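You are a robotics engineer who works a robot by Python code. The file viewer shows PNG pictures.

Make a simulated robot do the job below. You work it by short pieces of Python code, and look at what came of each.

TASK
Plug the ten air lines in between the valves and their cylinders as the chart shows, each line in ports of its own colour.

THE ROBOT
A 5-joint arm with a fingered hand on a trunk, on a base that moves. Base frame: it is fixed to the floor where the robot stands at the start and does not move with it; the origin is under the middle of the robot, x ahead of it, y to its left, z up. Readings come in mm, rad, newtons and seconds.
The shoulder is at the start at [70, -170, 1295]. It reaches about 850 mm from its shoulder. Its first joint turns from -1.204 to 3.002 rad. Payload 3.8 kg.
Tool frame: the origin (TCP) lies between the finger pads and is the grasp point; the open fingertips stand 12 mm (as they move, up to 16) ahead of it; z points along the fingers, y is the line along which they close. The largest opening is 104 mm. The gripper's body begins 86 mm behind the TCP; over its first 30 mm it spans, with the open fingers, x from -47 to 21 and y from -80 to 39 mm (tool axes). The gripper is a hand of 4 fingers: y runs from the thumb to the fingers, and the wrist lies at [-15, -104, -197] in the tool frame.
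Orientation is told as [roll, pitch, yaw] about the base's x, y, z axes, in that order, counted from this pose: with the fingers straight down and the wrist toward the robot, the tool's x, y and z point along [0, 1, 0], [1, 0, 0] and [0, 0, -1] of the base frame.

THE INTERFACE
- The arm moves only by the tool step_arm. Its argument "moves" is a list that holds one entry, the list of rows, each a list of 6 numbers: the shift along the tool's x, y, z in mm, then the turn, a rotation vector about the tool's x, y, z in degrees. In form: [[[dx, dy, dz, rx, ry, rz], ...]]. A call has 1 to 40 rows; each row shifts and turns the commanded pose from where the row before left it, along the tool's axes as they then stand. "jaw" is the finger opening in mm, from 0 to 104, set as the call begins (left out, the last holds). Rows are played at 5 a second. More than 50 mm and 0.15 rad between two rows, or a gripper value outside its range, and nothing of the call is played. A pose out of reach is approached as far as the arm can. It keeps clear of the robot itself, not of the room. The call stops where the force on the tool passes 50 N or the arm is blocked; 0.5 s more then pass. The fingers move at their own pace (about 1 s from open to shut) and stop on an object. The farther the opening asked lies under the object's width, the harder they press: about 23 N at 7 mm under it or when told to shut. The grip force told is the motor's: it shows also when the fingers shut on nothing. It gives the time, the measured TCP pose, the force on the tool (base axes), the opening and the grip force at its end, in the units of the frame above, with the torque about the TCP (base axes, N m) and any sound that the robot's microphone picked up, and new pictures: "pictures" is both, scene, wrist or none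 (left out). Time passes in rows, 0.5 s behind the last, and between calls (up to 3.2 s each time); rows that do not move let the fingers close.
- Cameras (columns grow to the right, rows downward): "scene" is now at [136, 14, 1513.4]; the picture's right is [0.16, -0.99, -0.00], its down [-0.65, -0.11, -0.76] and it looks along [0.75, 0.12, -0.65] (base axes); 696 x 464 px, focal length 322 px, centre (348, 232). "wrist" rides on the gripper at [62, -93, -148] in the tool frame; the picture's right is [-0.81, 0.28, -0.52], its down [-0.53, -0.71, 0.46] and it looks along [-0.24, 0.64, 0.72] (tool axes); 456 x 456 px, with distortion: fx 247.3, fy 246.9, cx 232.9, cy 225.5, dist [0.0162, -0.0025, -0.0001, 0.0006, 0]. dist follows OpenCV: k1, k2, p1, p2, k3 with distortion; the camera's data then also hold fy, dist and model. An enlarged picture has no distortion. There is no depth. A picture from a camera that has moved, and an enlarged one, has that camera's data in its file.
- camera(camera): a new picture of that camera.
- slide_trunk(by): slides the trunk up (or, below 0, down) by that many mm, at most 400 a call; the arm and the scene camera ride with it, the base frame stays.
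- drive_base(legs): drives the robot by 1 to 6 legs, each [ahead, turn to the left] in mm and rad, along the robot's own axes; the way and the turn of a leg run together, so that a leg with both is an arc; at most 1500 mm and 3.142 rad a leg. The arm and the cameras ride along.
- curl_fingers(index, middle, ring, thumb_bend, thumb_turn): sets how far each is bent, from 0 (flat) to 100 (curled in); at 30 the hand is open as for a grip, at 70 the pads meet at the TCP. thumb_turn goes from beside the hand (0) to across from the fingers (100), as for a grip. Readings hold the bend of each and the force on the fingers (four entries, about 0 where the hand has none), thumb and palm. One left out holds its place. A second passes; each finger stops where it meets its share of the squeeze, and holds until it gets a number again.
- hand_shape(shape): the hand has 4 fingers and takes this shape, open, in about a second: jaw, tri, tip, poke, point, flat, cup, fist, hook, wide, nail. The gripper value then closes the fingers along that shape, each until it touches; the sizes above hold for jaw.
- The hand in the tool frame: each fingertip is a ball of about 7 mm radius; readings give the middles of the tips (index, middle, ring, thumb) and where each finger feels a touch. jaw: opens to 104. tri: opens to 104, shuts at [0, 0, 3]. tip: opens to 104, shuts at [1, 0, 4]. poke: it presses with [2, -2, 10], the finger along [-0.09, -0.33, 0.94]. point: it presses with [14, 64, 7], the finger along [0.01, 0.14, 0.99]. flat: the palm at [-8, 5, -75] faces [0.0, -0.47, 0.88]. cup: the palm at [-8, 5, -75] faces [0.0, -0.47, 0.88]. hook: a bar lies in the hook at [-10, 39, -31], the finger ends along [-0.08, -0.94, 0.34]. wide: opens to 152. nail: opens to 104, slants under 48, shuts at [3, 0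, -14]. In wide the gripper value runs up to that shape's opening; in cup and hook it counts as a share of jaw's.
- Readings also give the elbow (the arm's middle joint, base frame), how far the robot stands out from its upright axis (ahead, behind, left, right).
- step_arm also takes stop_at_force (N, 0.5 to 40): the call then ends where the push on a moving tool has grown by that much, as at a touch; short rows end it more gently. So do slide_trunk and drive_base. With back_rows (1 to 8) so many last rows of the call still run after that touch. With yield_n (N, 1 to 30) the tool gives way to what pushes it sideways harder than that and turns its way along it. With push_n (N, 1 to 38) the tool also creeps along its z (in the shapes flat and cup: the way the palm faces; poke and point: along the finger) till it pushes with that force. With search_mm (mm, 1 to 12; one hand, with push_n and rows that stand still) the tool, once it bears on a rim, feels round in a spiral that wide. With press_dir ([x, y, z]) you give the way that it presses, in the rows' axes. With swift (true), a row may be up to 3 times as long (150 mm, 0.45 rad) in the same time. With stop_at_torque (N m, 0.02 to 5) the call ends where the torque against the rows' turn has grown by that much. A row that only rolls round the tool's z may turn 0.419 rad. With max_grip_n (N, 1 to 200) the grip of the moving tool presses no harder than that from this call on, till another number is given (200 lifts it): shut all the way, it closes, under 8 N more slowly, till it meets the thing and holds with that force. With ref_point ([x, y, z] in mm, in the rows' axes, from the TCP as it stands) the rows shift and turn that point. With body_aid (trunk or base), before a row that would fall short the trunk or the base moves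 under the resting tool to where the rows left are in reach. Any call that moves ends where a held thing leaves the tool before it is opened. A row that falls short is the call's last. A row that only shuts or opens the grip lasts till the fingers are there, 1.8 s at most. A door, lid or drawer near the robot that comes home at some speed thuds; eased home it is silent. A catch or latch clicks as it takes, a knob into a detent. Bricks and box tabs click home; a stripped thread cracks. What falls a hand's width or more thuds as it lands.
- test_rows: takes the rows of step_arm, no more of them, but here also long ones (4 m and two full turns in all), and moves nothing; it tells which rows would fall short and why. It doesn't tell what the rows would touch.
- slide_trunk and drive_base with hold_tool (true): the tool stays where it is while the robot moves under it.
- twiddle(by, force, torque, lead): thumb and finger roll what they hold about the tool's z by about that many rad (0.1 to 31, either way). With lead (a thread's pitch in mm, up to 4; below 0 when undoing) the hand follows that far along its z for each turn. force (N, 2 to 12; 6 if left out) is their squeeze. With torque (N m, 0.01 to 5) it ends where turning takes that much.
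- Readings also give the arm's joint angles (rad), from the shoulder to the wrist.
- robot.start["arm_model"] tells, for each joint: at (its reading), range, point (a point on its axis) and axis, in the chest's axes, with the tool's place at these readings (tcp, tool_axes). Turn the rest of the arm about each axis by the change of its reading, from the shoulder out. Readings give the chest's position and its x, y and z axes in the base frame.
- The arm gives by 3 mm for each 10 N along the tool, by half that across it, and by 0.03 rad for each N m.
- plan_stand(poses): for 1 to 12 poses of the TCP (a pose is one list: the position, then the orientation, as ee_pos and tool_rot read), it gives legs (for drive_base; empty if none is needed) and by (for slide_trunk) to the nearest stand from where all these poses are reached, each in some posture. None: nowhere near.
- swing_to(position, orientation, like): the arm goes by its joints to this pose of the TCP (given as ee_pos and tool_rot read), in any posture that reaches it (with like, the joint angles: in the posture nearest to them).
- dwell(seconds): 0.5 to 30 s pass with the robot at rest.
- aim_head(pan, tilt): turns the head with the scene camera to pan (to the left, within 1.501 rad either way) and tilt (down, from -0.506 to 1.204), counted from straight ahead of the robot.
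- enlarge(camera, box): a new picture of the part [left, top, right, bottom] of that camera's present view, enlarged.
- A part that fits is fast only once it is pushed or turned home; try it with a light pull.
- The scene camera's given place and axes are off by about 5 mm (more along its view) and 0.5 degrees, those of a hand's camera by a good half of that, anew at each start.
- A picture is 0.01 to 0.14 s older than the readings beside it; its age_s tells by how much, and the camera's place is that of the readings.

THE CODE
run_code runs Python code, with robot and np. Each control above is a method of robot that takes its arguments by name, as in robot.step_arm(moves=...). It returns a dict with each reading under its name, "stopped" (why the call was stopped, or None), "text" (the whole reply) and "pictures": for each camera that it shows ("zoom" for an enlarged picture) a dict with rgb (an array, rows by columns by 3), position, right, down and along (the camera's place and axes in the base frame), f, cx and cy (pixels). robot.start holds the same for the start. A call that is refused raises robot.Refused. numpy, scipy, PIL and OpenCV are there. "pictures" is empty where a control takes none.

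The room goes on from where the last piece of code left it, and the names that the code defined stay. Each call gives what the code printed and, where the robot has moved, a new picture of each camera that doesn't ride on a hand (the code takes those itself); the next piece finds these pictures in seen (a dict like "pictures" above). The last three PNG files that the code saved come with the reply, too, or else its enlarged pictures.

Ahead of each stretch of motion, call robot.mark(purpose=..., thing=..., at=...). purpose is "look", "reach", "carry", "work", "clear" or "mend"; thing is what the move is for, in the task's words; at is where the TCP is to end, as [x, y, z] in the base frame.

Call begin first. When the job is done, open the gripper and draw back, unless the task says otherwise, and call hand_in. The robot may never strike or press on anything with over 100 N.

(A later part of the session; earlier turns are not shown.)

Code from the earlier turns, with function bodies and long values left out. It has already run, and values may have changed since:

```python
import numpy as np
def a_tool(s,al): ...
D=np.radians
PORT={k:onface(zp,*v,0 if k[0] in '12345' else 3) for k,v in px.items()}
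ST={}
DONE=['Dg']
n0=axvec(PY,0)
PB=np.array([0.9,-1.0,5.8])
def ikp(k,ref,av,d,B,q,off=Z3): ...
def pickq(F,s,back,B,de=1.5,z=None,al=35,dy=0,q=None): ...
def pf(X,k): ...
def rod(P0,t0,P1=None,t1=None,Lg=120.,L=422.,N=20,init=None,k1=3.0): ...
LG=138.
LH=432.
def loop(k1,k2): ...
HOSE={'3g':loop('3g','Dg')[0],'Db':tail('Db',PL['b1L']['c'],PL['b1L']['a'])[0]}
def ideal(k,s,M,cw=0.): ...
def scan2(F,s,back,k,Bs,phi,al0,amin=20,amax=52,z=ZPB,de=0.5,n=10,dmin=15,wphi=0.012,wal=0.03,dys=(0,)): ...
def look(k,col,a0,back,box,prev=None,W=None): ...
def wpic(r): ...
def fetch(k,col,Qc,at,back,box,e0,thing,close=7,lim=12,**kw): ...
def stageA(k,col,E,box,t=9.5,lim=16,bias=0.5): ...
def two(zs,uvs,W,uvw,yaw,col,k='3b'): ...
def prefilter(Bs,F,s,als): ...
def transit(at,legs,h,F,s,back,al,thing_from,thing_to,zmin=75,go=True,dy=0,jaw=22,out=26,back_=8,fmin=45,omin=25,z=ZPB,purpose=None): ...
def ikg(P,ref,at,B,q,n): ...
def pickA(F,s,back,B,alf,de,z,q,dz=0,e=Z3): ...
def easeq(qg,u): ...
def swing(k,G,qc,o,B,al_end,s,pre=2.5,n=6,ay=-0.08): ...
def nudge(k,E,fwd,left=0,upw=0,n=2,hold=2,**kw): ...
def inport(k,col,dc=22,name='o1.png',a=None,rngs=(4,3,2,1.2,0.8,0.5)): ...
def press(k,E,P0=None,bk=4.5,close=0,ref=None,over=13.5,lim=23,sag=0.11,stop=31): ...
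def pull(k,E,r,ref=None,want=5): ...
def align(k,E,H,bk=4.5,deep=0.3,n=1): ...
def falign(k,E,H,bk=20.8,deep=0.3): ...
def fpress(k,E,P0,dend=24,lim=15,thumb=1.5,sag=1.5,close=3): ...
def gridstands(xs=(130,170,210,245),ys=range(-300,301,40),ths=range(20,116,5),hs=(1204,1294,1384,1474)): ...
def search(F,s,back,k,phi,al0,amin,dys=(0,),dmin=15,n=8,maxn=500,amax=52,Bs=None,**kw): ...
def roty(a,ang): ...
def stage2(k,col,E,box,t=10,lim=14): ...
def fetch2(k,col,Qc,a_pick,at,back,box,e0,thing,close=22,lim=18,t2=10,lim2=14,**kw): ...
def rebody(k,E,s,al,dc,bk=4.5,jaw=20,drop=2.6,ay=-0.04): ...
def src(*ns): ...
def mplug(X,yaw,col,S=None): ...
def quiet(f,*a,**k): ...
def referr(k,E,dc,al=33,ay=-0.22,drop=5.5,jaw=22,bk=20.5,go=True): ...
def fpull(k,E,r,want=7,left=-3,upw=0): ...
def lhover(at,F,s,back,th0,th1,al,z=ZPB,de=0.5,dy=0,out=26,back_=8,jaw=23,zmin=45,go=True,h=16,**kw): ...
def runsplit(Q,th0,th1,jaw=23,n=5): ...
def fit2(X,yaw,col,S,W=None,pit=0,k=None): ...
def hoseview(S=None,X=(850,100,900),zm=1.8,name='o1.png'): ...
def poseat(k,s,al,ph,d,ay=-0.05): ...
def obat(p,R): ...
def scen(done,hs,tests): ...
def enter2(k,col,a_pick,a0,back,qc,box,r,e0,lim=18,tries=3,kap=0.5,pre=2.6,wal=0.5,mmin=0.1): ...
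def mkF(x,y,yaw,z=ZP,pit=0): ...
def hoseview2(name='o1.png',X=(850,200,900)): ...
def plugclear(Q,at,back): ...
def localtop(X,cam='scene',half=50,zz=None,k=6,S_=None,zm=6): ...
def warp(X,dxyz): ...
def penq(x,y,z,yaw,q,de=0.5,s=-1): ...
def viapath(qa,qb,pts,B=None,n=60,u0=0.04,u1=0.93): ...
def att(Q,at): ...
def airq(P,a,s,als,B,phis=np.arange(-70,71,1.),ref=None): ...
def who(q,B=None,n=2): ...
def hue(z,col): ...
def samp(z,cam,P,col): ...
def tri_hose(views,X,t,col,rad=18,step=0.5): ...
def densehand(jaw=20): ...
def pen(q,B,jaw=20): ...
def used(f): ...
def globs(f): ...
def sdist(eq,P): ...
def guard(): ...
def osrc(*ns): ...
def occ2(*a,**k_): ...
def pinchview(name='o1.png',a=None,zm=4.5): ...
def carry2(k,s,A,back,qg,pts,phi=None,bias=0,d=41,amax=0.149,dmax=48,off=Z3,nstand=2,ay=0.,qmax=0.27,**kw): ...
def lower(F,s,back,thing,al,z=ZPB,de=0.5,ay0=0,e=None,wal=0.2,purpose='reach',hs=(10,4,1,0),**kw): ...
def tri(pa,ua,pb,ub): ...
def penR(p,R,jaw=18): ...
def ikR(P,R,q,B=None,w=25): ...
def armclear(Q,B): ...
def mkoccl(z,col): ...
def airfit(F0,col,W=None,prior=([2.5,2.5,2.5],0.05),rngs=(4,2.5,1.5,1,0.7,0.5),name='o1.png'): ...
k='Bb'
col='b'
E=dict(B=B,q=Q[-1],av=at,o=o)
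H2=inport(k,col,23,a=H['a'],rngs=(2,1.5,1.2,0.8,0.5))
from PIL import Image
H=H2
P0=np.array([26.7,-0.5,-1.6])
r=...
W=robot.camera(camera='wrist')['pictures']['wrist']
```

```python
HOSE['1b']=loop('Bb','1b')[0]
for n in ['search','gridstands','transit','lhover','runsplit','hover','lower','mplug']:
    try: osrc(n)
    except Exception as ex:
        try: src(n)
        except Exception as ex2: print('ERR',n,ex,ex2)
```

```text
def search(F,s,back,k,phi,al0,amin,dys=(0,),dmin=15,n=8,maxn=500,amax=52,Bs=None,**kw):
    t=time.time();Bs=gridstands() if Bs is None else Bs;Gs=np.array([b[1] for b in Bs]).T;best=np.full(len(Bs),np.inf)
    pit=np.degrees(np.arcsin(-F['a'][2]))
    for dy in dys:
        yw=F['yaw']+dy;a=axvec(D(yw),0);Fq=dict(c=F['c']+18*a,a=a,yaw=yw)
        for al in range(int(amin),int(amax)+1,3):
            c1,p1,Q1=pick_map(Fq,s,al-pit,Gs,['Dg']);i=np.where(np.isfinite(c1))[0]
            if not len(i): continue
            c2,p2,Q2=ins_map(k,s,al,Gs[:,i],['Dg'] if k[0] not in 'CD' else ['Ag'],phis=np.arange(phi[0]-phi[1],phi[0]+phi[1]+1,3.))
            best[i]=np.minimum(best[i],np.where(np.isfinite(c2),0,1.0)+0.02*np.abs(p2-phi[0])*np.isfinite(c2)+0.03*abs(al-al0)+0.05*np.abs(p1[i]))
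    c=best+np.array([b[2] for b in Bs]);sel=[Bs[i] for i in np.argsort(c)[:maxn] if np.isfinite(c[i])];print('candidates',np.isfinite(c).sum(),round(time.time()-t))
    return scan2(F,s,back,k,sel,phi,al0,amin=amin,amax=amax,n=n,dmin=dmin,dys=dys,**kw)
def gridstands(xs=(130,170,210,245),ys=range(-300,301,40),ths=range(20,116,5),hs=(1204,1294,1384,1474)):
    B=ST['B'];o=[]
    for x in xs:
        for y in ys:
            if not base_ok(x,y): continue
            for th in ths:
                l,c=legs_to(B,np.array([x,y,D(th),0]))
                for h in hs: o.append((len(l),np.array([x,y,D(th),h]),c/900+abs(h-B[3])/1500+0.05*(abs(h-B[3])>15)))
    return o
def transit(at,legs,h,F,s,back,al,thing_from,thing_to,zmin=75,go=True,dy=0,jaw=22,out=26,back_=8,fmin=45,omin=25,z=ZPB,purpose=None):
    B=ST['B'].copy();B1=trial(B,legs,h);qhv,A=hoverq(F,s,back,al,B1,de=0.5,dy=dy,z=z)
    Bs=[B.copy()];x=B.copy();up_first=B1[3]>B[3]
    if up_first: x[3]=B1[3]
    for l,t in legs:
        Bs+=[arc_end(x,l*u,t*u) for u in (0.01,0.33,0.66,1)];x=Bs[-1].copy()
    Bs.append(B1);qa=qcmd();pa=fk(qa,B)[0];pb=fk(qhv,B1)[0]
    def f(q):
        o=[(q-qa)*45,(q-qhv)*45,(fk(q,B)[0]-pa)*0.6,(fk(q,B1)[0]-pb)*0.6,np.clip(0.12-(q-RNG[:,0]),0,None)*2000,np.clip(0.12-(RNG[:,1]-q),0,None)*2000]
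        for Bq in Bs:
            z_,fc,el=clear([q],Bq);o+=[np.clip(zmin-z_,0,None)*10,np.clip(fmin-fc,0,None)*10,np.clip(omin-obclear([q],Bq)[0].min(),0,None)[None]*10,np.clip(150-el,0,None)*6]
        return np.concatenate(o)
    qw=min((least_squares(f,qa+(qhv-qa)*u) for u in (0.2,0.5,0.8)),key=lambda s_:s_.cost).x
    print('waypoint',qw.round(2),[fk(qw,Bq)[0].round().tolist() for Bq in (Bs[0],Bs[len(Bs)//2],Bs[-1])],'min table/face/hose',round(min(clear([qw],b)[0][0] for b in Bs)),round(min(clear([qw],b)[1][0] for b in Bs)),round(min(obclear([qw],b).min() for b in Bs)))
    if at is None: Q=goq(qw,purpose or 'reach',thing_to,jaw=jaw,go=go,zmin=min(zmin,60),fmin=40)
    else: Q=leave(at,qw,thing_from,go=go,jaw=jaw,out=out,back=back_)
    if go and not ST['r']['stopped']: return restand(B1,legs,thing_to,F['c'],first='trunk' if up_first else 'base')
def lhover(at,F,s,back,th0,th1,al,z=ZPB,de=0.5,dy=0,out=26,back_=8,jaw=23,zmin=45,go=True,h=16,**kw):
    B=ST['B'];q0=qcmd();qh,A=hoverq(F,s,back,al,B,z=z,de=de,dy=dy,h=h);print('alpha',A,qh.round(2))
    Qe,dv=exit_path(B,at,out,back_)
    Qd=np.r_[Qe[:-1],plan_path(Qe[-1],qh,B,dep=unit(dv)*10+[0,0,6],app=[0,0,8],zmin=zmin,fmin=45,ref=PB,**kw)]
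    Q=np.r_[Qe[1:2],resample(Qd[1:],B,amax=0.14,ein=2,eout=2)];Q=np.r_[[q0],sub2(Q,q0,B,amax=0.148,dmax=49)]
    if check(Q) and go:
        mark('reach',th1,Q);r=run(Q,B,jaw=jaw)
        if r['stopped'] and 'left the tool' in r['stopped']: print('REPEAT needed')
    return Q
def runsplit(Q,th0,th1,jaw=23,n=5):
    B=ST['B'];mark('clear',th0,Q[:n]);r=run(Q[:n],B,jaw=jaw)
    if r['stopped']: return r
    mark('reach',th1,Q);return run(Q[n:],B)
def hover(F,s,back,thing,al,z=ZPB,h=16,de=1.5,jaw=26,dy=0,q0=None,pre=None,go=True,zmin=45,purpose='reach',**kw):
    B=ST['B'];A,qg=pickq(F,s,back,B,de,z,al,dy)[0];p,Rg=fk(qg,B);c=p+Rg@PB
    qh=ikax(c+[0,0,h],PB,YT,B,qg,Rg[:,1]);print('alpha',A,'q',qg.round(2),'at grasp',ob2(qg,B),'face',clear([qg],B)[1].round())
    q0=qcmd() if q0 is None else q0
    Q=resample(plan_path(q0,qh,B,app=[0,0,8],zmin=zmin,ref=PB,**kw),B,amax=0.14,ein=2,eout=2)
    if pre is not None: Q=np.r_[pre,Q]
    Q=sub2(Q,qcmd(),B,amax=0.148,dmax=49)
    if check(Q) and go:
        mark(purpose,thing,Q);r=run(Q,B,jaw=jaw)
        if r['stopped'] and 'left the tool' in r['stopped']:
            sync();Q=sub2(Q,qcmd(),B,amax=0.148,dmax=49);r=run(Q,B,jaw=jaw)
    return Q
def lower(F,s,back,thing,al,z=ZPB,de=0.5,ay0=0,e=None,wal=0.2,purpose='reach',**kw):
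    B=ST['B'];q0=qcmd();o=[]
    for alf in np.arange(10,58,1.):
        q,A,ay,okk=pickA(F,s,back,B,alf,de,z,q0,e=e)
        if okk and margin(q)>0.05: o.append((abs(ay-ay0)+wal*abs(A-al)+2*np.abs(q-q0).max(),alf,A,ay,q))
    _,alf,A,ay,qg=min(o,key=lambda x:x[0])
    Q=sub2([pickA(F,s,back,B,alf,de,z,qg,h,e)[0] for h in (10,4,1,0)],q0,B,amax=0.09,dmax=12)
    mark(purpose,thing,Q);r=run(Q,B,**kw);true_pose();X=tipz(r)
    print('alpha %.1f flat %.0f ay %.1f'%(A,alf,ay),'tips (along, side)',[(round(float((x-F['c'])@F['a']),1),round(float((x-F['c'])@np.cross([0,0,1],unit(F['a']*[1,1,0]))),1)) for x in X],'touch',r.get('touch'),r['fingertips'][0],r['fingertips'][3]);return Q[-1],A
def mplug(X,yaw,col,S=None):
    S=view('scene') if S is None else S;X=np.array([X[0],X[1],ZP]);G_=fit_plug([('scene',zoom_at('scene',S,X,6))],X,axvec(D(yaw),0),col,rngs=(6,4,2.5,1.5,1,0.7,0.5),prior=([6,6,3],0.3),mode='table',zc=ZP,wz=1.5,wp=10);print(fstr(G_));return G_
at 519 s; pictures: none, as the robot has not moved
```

```python
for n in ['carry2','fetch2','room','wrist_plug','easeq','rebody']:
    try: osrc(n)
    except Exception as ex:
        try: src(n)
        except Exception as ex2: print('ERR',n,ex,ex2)
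```

```text
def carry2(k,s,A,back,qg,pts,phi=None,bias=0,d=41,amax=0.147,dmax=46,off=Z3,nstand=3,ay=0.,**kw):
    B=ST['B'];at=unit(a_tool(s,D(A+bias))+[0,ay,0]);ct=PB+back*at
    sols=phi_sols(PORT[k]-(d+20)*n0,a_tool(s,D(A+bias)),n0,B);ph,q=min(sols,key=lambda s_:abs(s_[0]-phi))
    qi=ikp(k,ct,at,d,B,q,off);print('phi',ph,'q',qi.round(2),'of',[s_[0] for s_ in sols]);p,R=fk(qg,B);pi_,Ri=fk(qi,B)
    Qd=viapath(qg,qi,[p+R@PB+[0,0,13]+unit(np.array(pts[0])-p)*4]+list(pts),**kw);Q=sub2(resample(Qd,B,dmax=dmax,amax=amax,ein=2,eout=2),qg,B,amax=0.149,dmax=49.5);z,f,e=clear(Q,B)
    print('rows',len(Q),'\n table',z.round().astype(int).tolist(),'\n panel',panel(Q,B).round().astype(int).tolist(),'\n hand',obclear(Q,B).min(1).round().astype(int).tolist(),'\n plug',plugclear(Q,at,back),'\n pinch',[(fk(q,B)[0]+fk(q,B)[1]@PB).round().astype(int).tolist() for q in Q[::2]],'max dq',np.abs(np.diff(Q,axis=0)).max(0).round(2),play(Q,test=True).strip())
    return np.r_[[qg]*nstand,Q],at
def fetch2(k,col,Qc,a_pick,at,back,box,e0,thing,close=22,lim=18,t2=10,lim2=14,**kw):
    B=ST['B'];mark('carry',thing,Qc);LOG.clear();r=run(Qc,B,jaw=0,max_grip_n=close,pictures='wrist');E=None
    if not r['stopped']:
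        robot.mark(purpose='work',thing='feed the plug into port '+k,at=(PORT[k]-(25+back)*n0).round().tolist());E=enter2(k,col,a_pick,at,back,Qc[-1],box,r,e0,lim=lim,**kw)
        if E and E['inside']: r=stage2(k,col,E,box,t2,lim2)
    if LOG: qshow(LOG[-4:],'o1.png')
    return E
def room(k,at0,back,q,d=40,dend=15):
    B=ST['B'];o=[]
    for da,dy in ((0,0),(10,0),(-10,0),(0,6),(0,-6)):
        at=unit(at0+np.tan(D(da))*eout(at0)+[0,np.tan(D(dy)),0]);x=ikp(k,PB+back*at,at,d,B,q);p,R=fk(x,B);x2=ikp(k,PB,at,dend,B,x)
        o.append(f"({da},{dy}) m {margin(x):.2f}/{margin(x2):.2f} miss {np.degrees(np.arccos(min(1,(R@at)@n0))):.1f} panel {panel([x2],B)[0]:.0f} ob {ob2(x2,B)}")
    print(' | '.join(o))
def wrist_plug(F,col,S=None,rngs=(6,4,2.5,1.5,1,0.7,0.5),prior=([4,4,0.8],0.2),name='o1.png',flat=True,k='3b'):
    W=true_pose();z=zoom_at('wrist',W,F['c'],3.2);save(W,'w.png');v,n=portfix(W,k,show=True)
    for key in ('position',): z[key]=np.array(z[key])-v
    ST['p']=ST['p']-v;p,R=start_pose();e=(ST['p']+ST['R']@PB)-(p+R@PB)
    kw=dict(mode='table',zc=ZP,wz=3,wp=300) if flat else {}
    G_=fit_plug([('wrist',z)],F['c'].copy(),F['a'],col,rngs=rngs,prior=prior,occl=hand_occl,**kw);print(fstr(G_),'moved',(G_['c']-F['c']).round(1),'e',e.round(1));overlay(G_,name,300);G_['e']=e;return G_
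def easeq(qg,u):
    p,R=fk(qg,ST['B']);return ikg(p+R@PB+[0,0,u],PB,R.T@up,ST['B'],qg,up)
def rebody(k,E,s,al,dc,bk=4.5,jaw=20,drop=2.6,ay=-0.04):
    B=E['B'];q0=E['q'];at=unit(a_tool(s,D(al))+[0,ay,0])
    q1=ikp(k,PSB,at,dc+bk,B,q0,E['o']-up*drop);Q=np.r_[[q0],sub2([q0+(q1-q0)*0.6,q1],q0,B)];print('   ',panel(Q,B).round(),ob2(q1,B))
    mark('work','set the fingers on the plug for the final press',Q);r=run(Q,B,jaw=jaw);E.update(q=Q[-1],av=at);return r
at 519 s; pictures: none, as the robot has not moved
```

```python
import linecache
ks=sorted([int(x[4:]) for x in linecache.cache if x.startswith('code') and x[4:].isdigit()]);print(ks[-3:])
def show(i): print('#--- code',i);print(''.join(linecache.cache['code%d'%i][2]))
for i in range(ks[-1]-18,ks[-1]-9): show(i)
```

```text
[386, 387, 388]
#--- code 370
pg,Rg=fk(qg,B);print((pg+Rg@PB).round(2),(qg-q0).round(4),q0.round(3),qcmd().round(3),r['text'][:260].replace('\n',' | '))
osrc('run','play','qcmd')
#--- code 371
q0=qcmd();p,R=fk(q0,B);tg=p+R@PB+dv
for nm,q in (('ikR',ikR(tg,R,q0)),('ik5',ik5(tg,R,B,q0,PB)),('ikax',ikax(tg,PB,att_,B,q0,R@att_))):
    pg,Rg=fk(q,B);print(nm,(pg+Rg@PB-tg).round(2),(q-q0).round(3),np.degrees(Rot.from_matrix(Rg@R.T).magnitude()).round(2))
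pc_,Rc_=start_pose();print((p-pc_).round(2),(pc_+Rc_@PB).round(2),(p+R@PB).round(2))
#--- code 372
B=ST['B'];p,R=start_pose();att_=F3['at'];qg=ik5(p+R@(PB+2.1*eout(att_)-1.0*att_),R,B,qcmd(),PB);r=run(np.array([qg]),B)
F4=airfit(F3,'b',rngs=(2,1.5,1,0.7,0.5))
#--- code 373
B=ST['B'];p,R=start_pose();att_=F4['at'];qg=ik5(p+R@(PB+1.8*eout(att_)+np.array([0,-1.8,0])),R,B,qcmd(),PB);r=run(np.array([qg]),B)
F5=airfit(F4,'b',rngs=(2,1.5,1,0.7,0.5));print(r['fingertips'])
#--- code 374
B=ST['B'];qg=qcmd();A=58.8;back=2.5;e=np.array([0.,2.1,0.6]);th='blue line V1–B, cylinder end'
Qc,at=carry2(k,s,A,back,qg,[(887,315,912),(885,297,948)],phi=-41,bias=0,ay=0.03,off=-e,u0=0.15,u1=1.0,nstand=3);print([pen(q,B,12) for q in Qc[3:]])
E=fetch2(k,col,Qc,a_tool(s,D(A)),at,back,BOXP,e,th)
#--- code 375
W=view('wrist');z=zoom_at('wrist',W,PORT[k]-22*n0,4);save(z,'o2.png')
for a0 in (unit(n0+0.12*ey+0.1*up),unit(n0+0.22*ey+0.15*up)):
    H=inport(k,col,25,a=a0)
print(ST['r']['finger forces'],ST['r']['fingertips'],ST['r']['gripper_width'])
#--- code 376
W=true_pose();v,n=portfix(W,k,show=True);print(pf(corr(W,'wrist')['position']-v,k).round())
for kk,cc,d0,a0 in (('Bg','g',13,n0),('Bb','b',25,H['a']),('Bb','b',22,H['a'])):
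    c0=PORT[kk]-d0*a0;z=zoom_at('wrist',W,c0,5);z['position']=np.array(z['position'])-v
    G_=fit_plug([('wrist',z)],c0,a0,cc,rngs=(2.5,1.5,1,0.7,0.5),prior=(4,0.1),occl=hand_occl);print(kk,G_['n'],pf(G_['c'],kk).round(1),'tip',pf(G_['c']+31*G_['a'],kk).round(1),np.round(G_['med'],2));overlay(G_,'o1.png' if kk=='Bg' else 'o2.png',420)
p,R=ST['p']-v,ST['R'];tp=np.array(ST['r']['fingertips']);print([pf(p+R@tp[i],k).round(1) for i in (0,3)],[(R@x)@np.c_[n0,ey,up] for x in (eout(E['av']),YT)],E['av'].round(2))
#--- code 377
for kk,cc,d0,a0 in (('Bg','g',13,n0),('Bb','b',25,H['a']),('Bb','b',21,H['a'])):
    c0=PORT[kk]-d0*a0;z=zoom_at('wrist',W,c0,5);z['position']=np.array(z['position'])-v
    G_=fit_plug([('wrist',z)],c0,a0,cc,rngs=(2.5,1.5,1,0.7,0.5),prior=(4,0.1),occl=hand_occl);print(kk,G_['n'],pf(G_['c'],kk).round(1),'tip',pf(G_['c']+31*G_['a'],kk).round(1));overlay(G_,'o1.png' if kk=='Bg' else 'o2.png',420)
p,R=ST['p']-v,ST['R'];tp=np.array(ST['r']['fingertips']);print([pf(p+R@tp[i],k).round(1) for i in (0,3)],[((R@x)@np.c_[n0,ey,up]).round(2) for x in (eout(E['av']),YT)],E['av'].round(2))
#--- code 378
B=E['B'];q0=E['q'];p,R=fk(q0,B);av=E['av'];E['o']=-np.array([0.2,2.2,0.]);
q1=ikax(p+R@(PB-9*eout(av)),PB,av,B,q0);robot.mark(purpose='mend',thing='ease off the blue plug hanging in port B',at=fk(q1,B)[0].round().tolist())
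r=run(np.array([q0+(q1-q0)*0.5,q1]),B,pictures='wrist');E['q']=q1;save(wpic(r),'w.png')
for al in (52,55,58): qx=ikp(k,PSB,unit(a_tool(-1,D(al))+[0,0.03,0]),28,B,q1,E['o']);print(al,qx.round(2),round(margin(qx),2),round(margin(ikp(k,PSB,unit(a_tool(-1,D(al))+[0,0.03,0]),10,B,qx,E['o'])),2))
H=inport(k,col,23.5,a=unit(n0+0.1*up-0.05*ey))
at 519 s; pictures: none, as the robot has not moved
```

```python
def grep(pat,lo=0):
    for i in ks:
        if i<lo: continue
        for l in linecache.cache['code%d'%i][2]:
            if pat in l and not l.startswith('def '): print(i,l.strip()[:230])
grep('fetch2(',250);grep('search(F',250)
```

```text
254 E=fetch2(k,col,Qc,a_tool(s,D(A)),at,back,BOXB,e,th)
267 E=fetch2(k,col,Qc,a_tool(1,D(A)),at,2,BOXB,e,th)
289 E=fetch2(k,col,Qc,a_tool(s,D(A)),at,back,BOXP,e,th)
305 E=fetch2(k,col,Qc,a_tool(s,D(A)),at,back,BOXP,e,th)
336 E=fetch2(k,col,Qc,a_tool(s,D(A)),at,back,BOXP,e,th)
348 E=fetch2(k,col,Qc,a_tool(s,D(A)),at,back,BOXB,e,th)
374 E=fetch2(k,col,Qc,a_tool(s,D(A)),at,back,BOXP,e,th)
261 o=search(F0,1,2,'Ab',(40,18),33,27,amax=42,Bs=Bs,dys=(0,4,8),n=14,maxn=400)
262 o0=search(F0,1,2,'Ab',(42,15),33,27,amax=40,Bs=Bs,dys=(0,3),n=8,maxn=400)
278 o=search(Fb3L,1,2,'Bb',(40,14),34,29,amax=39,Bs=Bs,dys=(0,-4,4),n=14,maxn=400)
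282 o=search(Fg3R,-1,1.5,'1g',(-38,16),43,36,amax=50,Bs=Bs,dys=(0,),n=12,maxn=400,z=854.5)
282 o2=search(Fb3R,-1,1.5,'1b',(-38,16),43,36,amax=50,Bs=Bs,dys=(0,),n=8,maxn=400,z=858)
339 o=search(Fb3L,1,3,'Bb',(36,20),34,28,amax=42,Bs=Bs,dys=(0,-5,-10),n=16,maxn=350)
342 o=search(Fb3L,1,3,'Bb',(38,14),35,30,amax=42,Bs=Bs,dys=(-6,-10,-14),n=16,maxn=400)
at 519 s; pictures: none, as the robot has not moved
```

```python
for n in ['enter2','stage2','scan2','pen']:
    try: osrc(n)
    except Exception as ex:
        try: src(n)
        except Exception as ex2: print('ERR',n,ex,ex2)
```

```text
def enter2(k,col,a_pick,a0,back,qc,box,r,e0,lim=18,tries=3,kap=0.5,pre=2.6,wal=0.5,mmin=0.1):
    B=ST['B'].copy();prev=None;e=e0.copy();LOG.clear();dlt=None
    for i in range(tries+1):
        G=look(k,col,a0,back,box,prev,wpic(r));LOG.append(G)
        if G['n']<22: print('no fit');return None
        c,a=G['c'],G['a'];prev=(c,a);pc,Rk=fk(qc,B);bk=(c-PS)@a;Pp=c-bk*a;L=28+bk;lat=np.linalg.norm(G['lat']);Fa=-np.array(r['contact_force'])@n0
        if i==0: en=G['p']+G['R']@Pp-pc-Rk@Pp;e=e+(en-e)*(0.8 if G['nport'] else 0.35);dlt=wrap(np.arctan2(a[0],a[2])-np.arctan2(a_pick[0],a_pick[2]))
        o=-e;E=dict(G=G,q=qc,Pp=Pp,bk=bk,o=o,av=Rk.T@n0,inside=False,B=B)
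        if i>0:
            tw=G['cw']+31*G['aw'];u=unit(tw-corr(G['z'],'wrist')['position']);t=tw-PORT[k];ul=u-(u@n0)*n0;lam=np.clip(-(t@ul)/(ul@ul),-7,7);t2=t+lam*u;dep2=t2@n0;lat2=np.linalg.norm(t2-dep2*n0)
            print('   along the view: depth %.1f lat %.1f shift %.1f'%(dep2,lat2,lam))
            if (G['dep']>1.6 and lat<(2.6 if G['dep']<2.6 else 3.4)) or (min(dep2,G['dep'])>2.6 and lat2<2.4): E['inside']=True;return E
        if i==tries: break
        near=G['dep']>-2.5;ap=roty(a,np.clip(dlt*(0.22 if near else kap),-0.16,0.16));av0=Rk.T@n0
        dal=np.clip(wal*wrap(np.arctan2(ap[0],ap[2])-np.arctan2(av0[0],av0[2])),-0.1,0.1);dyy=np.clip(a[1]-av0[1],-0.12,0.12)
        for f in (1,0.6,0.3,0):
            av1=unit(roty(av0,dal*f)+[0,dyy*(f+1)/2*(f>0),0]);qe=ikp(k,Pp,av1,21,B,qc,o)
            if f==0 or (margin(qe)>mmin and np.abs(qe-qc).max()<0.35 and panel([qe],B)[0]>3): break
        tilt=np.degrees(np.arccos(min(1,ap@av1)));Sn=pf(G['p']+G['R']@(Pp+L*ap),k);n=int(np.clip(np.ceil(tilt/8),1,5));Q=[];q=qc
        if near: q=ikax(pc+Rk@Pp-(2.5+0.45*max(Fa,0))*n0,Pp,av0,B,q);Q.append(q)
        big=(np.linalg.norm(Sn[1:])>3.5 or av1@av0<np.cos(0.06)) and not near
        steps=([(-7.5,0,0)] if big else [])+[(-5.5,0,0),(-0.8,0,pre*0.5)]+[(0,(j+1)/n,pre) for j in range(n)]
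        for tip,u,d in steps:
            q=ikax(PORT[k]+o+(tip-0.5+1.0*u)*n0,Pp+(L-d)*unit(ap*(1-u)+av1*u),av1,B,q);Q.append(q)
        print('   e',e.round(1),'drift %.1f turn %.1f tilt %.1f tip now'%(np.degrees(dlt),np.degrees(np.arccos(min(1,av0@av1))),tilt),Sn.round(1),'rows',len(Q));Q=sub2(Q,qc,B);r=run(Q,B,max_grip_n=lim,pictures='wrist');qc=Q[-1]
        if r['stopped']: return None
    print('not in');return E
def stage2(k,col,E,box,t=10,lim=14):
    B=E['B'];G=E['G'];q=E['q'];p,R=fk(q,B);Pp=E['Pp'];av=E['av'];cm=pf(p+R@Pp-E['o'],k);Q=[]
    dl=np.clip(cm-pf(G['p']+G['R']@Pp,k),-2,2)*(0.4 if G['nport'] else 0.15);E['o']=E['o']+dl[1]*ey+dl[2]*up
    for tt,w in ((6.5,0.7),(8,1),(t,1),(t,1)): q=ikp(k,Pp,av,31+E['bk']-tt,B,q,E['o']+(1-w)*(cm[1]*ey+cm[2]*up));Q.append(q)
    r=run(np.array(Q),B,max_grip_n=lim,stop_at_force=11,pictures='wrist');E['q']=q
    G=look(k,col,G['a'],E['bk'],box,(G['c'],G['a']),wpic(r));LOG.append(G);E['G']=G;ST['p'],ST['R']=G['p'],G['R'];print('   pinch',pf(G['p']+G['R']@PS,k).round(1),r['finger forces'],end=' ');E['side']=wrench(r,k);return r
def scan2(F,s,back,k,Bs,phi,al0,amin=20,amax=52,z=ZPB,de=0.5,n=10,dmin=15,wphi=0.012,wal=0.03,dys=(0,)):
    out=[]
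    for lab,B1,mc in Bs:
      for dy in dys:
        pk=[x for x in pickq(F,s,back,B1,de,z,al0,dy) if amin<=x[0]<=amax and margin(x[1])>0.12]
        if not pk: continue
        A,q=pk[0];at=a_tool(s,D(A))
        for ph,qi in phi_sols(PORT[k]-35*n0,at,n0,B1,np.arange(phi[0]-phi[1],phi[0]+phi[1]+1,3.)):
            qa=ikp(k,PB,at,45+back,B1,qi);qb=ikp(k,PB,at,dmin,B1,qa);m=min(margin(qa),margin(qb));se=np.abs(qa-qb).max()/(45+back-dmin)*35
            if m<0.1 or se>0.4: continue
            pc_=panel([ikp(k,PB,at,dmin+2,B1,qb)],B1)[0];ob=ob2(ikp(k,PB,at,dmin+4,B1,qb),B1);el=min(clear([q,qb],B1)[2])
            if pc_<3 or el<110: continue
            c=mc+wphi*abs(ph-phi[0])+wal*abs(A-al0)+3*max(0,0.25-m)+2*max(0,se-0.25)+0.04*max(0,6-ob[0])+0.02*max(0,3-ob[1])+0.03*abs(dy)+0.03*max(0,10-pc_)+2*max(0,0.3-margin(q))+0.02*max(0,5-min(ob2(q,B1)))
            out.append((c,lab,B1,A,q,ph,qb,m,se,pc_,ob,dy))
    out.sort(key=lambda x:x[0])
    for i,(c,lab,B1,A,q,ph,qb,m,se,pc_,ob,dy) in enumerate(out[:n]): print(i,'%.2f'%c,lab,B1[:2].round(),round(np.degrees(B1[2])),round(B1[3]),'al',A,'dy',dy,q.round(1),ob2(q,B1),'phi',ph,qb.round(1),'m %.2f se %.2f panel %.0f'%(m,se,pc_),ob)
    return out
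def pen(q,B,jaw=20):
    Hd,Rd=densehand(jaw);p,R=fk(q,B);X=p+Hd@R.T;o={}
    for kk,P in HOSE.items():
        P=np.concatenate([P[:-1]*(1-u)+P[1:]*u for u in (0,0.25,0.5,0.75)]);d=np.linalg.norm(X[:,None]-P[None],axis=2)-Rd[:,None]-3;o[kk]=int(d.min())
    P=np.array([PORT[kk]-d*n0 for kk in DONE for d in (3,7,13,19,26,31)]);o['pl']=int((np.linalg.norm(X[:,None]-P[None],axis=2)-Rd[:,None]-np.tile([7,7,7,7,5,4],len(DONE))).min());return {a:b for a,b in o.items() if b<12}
at 519 s; pictures: none, as the robot has not moved
```

```python
osrc('mkF','leave','exit_path','restand','ideal','loop','rod')
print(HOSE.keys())
```

```text
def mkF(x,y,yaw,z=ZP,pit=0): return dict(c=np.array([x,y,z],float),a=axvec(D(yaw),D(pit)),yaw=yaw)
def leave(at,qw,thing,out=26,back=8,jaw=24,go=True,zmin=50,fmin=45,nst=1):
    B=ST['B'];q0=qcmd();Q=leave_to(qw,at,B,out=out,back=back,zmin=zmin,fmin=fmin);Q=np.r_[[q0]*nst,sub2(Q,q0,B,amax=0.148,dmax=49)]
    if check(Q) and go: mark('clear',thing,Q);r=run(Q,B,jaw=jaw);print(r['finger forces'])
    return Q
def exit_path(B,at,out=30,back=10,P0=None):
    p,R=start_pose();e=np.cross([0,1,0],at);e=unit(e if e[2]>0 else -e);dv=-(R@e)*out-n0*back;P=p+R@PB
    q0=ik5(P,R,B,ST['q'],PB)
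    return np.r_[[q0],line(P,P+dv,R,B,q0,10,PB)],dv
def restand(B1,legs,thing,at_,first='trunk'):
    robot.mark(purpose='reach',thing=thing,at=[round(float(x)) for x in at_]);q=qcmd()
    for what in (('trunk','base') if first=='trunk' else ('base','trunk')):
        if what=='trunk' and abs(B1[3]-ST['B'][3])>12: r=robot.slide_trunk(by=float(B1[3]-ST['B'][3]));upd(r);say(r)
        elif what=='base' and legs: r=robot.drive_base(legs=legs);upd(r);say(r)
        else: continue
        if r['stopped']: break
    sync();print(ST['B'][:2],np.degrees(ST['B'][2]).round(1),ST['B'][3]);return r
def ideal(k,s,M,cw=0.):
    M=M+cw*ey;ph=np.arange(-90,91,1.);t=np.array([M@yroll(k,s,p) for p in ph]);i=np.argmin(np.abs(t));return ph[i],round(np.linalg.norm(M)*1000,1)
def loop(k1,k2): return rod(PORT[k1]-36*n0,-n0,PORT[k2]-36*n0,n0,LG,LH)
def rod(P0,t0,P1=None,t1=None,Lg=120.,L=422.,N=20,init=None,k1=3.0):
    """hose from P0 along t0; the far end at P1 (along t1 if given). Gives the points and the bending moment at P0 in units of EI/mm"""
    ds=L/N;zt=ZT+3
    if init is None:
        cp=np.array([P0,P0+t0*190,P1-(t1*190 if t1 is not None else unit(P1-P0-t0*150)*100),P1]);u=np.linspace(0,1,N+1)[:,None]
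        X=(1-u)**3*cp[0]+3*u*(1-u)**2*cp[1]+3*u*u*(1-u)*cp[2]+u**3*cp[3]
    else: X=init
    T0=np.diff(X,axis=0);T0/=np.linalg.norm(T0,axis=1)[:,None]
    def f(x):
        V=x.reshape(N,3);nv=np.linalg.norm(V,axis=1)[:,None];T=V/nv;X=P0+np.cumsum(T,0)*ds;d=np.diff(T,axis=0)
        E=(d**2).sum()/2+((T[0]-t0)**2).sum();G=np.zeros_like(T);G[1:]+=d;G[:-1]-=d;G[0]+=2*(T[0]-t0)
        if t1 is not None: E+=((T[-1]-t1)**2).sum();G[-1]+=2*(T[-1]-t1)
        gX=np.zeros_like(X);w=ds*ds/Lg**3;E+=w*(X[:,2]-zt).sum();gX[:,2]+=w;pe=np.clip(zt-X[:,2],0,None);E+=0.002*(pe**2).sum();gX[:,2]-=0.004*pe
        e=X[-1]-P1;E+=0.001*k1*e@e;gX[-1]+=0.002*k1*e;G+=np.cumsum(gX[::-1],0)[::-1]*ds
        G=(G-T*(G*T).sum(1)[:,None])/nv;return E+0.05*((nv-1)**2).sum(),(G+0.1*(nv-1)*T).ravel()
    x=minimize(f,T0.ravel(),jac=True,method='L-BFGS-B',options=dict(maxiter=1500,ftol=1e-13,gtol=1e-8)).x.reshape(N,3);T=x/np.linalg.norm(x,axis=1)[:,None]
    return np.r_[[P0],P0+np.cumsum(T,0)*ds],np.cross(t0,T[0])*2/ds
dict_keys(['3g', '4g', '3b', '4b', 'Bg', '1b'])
at 519 s; pictures: none, as the robot has not moved
```

```python
Fg4R=mkF(686,-24,-84);Fg4L=mkF(662,460,95);Fb5R=mkF(577,-14,-85);Fb5L=mkF(535,467,96)
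for kk,Fo in (('2g',Fg4L),('2b',Fb5L)):
    far=Fo['c']-23*Fo['a'];P,M=rod(PORT[kk]-36*n0,-n0,far,None,LG,LH)
    print(kk,np.linalg.norm(far-PORT[kk]+36*n0).round(),ideal(kk,-1,M),P[::4].round().tolist())
print(LG,LH)
Bs=gridstands(xs=(170,210,245),ys=range(-180,221,40),ths=range(60,121,6),hs=(1354,1414,1474))
o=search(Fg4R,-1,1.5,'2g',(-25,18),42,39,amax=48,Bs=Bs,dys=(0,),n=14,maxn=400,z=854.5)
```

```text
2g 381.0 (np.float64(-62.0), np.float64(7.2)) [[914.0, 154.0, 907.0], [830.0, 162.0, 891.0], [759.0, 203.0, 866.0], [708.0, 271.0, 854.0], [679.0, 352.0, 853.0], [664.0, 437.0, 857.0]]
2b 485.0 (np.float64(-18.0), np.float64(52.7)) [[914.0, 154.0, 954.0], [845.0, 203.0, 937.0], [779.0, 255.0, 920.0], [712.0, 307.0, 902.0], [646.0, 359.0, 885.0], [579.0, 412.0, 868.0]]
138.0 432.0
candidates 189 0
0 1.46 3 [ 210. -140.] 102 1474 al 42.2 dy 0 [-0.5  0.6  1.4 -1.6  1.5] (198, 74) phi -10.0 [-0.4  0.9  0.7  0.1  0.4] m 0.57 se 0.30 panel 9 (-1, -11)
1 1.47 3 [170. -20.] 78 1354 al 41.6 dy 0 [-0.7  0.8  1.9 -1.8  1.4] (198, 73) phi -10.0 [-0.7  1.3  1.2 -0.1  0.6] m 0.29 se 0.22 panel 9 (3, -8)
2 1.50 3 [ 210. -100.] 102 1474 al 43.2 dy 0 [-0.6  0.6  1.4 -1.6  1.6] (198, 74) phi -16.0 [-0.6  1.   0.8 -0.   0.4] m 0.45 se 0.25 panel 9 (-7, -9)
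3 1.58 3 [210. -60.] 102 1474 al 41.8 dy 0 [-0.7  0.6  1.5 -1.5  1.6] (198, 73) phi -19.0 [-0.7  1.   0.8 -0.   0.5] m 0.34 se 0.24 panel 9 (-11, -9)
4 1.64 3 [170. -60.] 90 1414 al 44.8 dy 0 [-0.7  0.7  1.6 -1.7  1.4] (198, 74) phi -13.0 [-0.6  1.1  1.  -0.   0.4] m 0.42 se 0.23 panel 9 (-2, -12)
5 1.66 3 [ 210. -140.] 96 1414 al 44.0 dy 0 [-0.5  0.7  1.6 -1.8  1.4] (198, 74) phi -13.0 [-0.6  1.1  1.1 -0.2  0.5] m 0.42 se 0.19 panel 9 (-1, -12)
6 1.86 3 [ 210. -100.] 96 1414 al 46.8 dy 0 [-0.6  0.6  1.6 -1.8  1.4] (198, 74) phi -19.0 [-0.8  1.2  1.2 -0.3  0.5] m 0.30 se 0.17 panel 9 (-7, -12)
7 1.87 3 [170. -20.] 90 1414 al 46.9 dy 0 [-0.7  0.7  1.6 -1.6  1.5] (198, 75) phi -22.0 [-0.7  1.1  1.1 -0.1  0.4] m 0.30 se 0.21 panel 9 (-7, -13)
8 2.02 3 [170. -60.] 84 1354 al 47.6 dy 0 [-0.6  0.8  1.8 -1.9  1.3] (198, 75) phi -16.0 [-0.8  1.3  1.3 -0.2  0.5] m 0.25 se 0.18 panel 9 (-3, -9)
9 2.27 3 [170.  20.] 90 1414 al 47.8 dy 0 [-0.8  0.7  1.6 -1.6  1.5] (198, 75) phi -28.0 [-0.9  1.2  1.1 -0.2  0.4] m 0.19 se 0.20 panel 9 (-6, -18)
10 2.34 3 [210.  20.] 108 1474 al 40.3 dy 0 [-1.   0.5  1.4 -1.3  1.8] (198, 73) phi -31.0 [-0.9  0.9  0.8 -0.   0.6] m 0.11 se 0.25 panel 9 (-9, -12)
at 519 s; pictures: none, as the robot has not moved
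```

```python
osrc('ob2','obstacles','poseat','penR','who','obat')
k='2g'
for i in (0,1,2,3,4,7):
    c_,lab,B1,A,q,ph,qb,m,se,pc_,ob,dy=o[i];at=a_tool(-1,D(A))
    print(i,ph,[ (d,pen(ikp(k,PB,at,d,B1,qb),B1,12)) for d in (45,30,17)])
print({kk:P[::3].round().astype(int).tolist() for kk,P in HOSE.items() if kk in ('4b','1b','3b')})
```

```text
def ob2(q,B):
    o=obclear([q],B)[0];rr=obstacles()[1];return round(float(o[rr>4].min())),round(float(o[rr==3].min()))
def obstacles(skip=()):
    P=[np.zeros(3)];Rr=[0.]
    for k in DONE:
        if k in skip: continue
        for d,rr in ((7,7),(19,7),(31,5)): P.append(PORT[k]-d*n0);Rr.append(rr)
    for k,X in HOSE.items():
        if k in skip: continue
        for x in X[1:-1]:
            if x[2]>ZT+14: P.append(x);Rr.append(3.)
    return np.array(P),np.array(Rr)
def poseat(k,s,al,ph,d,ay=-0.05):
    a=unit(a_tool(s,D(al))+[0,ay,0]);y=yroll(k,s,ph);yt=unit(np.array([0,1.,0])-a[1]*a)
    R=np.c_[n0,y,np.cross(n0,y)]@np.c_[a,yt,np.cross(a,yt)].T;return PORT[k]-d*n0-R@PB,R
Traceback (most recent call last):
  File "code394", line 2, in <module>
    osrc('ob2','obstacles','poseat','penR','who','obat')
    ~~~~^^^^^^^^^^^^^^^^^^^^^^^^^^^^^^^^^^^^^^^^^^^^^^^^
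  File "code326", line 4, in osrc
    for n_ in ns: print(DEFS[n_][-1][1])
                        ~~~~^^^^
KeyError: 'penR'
at 519 s; pictures: none, as the robot has not moved
```

```python
import ast
def nsrc(*names):
    for n_ in names:
        best=None
        for i in sorted([int(x[4:]) for x in linecache.cache if x.startswith('code') and x[4:].isdigit()]):
            t=''.join(linecache.cache['code%d'%i][2])
            if 'def '+n_+'(' not in t: continue
            try:
                for nd in ast.parse(t).body:
                    if isinstance(nd,ast.FunctionDef) and nd.name==n_: best=ast.get_source_segment(t,nd)
            except SyntaxError: pass
        print(best)
nsrc('penR','who','densehand')
k='2g'
for i in (0,1,2,3,4,7):
    c_,lab,B1,A,q,ph,qb,m,se,pc_,ob,dy=o[i];at=a_tool(-1,D(A))
    print(i,ph,[ (d,pen(ikp(k,PB,at,d,B1,qb),B1,12)) for d in (45,30,17)])
print({kk:P[::3].round().astype(int).tolist() for kk,P in HOSE.items() if kk in ('4b','1b','3b')})
```

```text
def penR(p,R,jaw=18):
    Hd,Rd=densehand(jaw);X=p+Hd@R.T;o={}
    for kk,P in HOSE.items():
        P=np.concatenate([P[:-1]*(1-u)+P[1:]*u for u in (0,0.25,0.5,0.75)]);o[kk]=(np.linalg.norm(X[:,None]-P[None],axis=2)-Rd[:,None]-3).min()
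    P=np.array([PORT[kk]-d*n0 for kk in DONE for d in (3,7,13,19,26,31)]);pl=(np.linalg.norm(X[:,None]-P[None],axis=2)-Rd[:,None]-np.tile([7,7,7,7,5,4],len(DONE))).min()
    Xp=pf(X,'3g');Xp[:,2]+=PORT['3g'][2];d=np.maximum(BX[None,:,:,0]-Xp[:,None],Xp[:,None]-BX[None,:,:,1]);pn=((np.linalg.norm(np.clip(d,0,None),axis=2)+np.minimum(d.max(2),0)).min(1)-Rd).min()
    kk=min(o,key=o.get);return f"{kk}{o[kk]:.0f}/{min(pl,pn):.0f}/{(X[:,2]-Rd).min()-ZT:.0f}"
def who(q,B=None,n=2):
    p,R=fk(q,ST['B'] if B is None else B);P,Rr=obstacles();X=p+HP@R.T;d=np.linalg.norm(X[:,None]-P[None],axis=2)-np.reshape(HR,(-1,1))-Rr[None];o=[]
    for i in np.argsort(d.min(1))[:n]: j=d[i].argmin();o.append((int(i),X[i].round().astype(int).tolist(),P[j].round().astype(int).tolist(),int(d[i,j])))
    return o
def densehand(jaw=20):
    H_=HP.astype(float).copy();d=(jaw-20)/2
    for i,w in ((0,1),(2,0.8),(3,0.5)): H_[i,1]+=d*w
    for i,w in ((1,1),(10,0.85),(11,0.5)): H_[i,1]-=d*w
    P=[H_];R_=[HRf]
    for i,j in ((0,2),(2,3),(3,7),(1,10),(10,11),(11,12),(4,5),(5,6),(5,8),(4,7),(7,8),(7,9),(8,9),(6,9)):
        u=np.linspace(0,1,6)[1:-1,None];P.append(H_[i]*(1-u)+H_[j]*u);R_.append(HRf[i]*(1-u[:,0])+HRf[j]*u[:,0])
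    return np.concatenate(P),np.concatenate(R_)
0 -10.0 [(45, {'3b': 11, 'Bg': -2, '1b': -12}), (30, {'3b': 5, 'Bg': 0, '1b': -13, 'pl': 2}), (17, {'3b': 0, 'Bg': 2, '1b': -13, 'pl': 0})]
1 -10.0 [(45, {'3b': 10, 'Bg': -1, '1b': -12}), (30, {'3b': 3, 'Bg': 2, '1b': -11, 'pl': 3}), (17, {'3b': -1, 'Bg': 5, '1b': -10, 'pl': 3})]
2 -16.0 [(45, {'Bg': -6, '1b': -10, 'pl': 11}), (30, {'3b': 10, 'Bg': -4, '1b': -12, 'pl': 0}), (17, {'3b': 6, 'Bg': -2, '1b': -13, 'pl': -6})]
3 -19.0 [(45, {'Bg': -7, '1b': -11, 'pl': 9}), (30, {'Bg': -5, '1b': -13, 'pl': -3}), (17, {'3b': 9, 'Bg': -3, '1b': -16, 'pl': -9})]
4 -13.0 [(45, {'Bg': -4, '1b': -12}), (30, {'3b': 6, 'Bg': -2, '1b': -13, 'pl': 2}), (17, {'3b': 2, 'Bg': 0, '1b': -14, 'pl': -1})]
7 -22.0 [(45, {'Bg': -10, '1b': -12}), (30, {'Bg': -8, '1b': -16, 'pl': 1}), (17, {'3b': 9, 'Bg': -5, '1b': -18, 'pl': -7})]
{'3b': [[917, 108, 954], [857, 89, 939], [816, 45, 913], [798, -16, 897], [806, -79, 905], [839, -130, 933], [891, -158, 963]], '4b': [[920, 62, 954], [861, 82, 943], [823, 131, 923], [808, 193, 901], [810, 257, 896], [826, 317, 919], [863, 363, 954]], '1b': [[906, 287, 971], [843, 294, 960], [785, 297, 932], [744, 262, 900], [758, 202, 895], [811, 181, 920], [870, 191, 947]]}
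at 519 s; pictures: none, as the robot has not moved
```

```python
for kk in ('2g','2b'):
  for s_,als in ((-1,(36,42,50)),(1,(28,33,40))):
    for al in als:
        print(kk,s_,al,' '.join(f"{ph}:{penR(*poseat(kk,s_,al,ph,24),jaw=12)}" for ph in (-30,-20,-12,-5,0,5,12,20,30)))
```

```text
2g -1 36 -30:1b-14/-8/44 -20:1b-12/-8/46 -12:1b-12/-0/48 -5:1b-7/6/49 0:3b-9/5/49 5:3b-14/5/48 12:3b-16/6/47 20:3b-12/-2/45 30:4b-17/-8/43
2g -1 42 -30:1b-16/-6/44 -20:1b-13/-6/46 -12:1b-12/1/48 -5:1b-7/8/49 0:3b-9/9/49 5:3b-14/10/48 12:3b-18/9/46 20:3b-15/2/45 30:4b-21/-4/43
2g -1 50 -30:1b-17/1/44 -20:1b-15/1/46 -12:1b-12/5/48 -5:1b-8/11/49 0:3b-9/14/49 5:3b-12/12/48 12:3b-16/9/46 20:3b-19/6/45 30:4b-22/4/35
2g 1 28 -30:1b-21/-0/43 -20:1b-13/5/45 -12:1b-14/1/47 -5:1b-15/-0/48 0:1b-10/1/49 5:1b-5/0/49 12:3b-10/-1/48 20:3b-13/1/46 30:3b-12/-1/44
2g 1 33 -30:1b-23/0/43 -20:1b-16/5/45 -12:1b-14/5/47 -5:1b-15/4/48 0:1b-12/4/49 5:1b-7/4/49 12:3b-9/4/48 20:3b-13/6/46 30:3b-14/-0/44
2g 1 40 -30:1b-27/2/43 -20:1b-18/5/45 -12:1b-12/9/47 -5:1b-17/9/48 0:1b-13/9/49 5:1b-9/9/49 12:3b-8/10/48 20:3b-12/7/46 30:3b-16/2/44
2b -1 36 -30:1b-5/6/91 -20:1b3/8/93 -12:1b8/11/95 -5:1b12/14/96 0:1b15/15/96 5:3b13/12/95 12:3b9/9/94 20:3b5/5/92 30:3b-2/0/90
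2b -1 42 -30:1b-6/8/91 -20:1b1/9/93 -12:1b6/12/95 -5:1b11/14/96 0:1b14/14/96 5:3b12/12/95 12:3b9/9/93 20:3b4/5/92 30:3b-3/2/90
2b -1 50 -30:1b-8/10/91 -20:1b-2/11/93 -12:1b3/13/95 -5:1b8/14/96 0:1b11/14/96 5:3b11/12/95 12:3b7/9/93 20:3b2/6/92 30:3b-5/4/82
2b 1 28 -30:1b-1/-0/90 -20:1b6/5/92 -12:1b10/9/94 -5:1b15/13/95 0:1b17/15/96 5:3b16/15/96 12:3b12/11/95 20:3b6/6/93 30:3b-1/-1/91
2b 1 33 -30:1b-3/0/90 -20:1b4/5/92 -12:1b9/9/94 -5:1b13/12/95 0:1b16/15/96 5:3b16/15/96 12:3b11/11/95 20:3b6/6/93 30:3b-1/-0/91
2b 1 40 -30:1b-4/2/90 -20:1b3/5/92 -12:1b8/9/94 -5:1b12/12/95 0:1b14/14/96 5:3b15/15/96 12:3b11/11/95 20:3b5/7/93 30:3b-2/2/91
at 519 s; pictures: none, as the robot has not moved
```

```python
nsrc('base_ok','legs_to','phi_sols','pickq')
Bs=gridstands(xs=(130,170,210,243),ys=range(-220,221,30),ths=range(54,121,4),hs=(1264,1324,1384,1434,1482))
o=search(Fg4R,-1,1.5,'2g',(-4,3),42,40,amax=47,Bs=Bs,dys=(0,),n=14,maxn=500,z=854.5)
```

```text
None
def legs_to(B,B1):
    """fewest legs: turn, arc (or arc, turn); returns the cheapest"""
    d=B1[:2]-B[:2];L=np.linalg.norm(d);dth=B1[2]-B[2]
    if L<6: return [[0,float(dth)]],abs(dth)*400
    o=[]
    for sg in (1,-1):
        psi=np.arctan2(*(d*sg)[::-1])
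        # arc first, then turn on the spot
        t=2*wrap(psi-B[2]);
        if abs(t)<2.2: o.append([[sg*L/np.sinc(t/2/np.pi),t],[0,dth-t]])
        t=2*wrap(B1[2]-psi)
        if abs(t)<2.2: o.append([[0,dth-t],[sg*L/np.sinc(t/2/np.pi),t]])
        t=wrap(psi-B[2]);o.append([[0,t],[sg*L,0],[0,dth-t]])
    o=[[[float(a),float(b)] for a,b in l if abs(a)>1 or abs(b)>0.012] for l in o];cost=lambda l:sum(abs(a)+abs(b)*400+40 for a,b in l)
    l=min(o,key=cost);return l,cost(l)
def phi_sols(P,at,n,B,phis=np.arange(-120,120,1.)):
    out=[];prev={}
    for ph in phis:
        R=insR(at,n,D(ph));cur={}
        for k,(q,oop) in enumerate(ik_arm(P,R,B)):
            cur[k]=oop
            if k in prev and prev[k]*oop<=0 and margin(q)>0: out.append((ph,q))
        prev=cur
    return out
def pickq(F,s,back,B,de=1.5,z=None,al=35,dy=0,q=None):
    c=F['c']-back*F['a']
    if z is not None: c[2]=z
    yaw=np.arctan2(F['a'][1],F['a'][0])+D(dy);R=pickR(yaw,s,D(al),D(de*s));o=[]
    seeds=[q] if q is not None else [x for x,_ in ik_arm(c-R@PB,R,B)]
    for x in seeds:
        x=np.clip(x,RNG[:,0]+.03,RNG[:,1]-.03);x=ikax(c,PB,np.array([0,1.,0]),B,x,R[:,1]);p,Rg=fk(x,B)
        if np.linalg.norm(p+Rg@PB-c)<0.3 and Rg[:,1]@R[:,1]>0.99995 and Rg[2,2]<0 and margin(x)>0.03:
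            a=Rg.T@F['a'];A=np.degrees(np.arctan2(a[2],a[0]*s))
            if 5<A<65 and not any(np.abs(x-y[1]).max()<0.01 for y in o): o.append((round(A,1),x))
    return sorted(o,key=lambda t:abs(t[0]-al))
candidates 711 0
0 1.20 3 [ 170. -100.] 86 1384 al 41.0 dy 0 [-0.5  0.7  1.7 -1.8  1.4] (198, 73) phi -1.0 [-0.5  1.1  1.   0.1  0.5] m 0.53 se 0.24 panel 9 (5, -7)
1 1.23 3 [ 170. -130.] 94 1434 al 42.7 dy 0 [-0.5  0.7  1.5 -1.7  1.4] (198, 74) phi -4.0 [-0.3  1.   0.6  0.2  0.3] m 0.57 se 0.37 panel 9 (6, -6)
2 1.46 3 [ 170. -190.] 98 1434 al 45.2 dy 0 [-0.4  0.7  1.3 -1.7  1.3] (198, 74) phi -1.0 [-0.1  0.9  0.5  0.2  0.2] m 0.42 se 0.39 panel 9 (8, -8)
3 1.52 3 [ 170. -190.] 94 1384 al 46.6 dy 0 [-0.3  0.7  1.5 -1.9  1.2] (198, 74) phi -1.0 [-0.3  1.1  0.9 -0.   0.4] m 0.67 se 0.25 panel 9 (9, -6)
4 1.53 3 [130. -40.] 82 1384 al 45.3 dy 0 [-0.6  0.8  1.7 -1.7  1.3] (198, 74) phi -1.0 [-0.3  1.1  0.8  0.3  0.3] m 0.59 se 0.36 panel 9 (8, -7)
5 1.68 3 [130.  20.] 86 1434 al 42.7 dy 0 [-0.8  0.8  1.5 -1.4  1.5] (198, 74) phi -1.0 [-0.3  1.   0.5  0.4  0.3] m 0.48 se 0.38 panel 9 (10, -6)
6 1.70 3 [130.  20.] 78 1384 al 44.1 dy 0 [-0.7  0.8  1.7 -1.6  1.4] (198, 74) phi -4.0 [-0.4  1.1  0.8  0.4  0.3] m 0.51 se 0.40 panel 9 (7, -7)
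at 519 s; pictures: none, as the robot has not moved
```

```python
Bs=gridstands(xs=(150,170,190,210,230),ys=range(-280,-39,20),ths=range(74,105,3),hs=(1354,1384,1414,1444,1474))
o=search(Fg4R,-1,1.5,'2g',(-4,2.9),42,40,amax=46,Bs=Bs,dys=(0,),n=12,maxn=700,z=854.5)
print()
o2=scan2(Fb5R,-1,1.5,'2b',[(i,x[2],x[0]) for i,x in enumerate(o[:30])],(-10,15),42,amin=39,amax=50,z=854.5,n=10,dys=(0,))
```

```text
candidates 1030 0
0 0.98 3 [170. -80.] 89 1414 al 41.5 dy 0 [-0.6  0.7  1.6 -1.7  1.4] (198, 73) phi -3.9000000000000004 [-0.5  1.1  0.9  0.1  0.4] m 0.50 se 0.27 panel 9 (6, -5)
1 0.99 3 [ 190. -120.] 92 1414 al 40.7 dy 0 [-0.6  0.7  1.7 -1.7  1.4] (198, 73) phi -3.9000000000000004 [-0.5  1.1  1.   0.   0.5] m 0.49 se 0.23 panel 9 (5, -5)
2 1.08 3 [ 210. -160.] 95 1414 al 40.0 dy 0 [-0.5  0.7  1.6 -1.8  1.4] (198, 73) phi -3.9000000000000004 [-0.5  1.1  1.  -0.1  0.6] m 0.50 se 0.21 panel 9 (5, -4)
3 1.15 3 [ 190. -120.] 89 1384 al 41.5 dy 0 [-0.5  0.7  1.8 -1.8  1.4] (198, 73) phi -3.9000000000000004 [-0.6  1.2  1.1 -0.1  0.6] m 0.44 se 0.20 panel 9 (6, -6)
4 1.17 3 [ 190. -160.] 95 1414 al 43.6 dy 0 [-0.5  0.7  1.6 -1.8  1.4] (198, 74) phi -3.9000000000000004 [-0.5  1.1  0.9 -0.   0.4] m 0.57 se 0.24 panel 9 (6, -8)
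5 1.20 3 [ 170. -100.] 86 1384 al 41.0 dy 0 [-0.5  0.7  1.7 -1.8  1.4] (198, 73) phi -0.9000000000000004 [-0.5  1.1  1.   0.1  0.5] m 0.53 se 0.24 panel 9 (5, -7)
6 1.21 3 [ 170. -140.] 92 1414 al 42.3 dy 0 [-0.5  0.7  1.6 -1.7  1.4] (198, 74) phi -0.9000000000000004 [-0.3  1.   0.7  0.2  0.4] m 0.64 se 0.31 panel 9 (6, -8)
7 1.22 3 [170. -60.] 80 1354 al 40.8 dy 0 [-0.6  0.8  1.9 -1.8  1.3] (198, 73) phi -3.9000000000000004 [-0.6  1.2  1.2  0.   0.6] m 0.41 se 0.22 panel 9 (5, -5)
8 1.22 3 [ 210. -200.] 98 1414 al 43.1 dy 0 [-0.4  0.6  1.5 -1.8  1.4] (198, 74) phi -3.9000000000000004 [-0.5  1.1  0.9 -0.1  0.5] m 0.59 se 0.22 panel 9 (7, -7)
9 1.22 3 [150. -60.] 83 1384 al 42.5 dy 0 [-0.6  0.8  1.7 -1.7  1.3] (198, 74) phi -0.9000000000000004 [-0.4  1.1  0.9  0.2  0.4] m 0.55 se 0.29 panel 9 (6, -8)
10 1.22 3 [ 190. -180.] 95 1414 al 41.6 dy 0 [-0.4  0.7  1.5 -1.8  1.4] (198, 73) phi -0.9000000000000004 [-0.4  1.   0.8  0.1  0.4] m 0.65 se 0.27 panel 9 (5, -7)
11 1.23 3 [ 210. -220.] 101 1444 al 41.6 dy 0 [-0.4  0.6  1.4 -1.7  1.4] (198, 73) phi -0.9000000000000004 [-0.3  0.9  0.6  0.1  0.4] m 0.58 se 0.32 panel 9 (5, -7)
at 519 s; pictures: none, as the robot has not moved
```

```python
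oG=o
Bs=gridstands(xs=(70,100,130,170,210,243),ys=range(-280,201,30),ths=range(54,125,4),hs=(1294,1354,1414,1474))
B0=oG[0][2]
Bs=[(a,b,(np.linalg.norm(b[:2]-B0[:2])+abs(b[2]-B0[2])*400+abs(b[3]-B0[3])*0.5)/900) for a,b,c in Bs]
o2=search(Fb5R,-1,1.5,'2b',(-14,12),42,39,amax=48,Bs=Bs,dys=(0,),n=12,maxn=600,z=854.5)
print([pickq(Fb5R,-1,1.5,B0,0.5,854.5,42)])
```

```text
candidates 672 1
0 0.77 3 [ 130. -130.] 98 1414 al 43.7 dy 0 [-0.6  0.6  1.7 -1.9  1.5] (304, 181) phi -8.0 [-0.6  1.2  0.7  0.2  0.6] m 0.29 se 0.33 panel 9 (9, 10)
1 0.98 3 [ 130. -100.] 98 1414 al 45.6 dy 0 [-0.6  0.6  1.7 -1.9  1.5] (304, 181) phi -17.0 [-0.8  1.2  0.8  0.1  0.7] m 0.14 se 0.28 panel 9 (6, 4)
2 1.18 3 [100. -10.] 94 1414 al 47.3 dy 0 [-0.8  0.7  1.7 -1.7  1.5] (304, 181) phi -23.0 [-0.7  1.2  0.7  0.2  0.5] m 0.11 se 0.35 panel 9 (5, 0)
[[]]
at 519 s; pictures: none, as the robot has not moved
```

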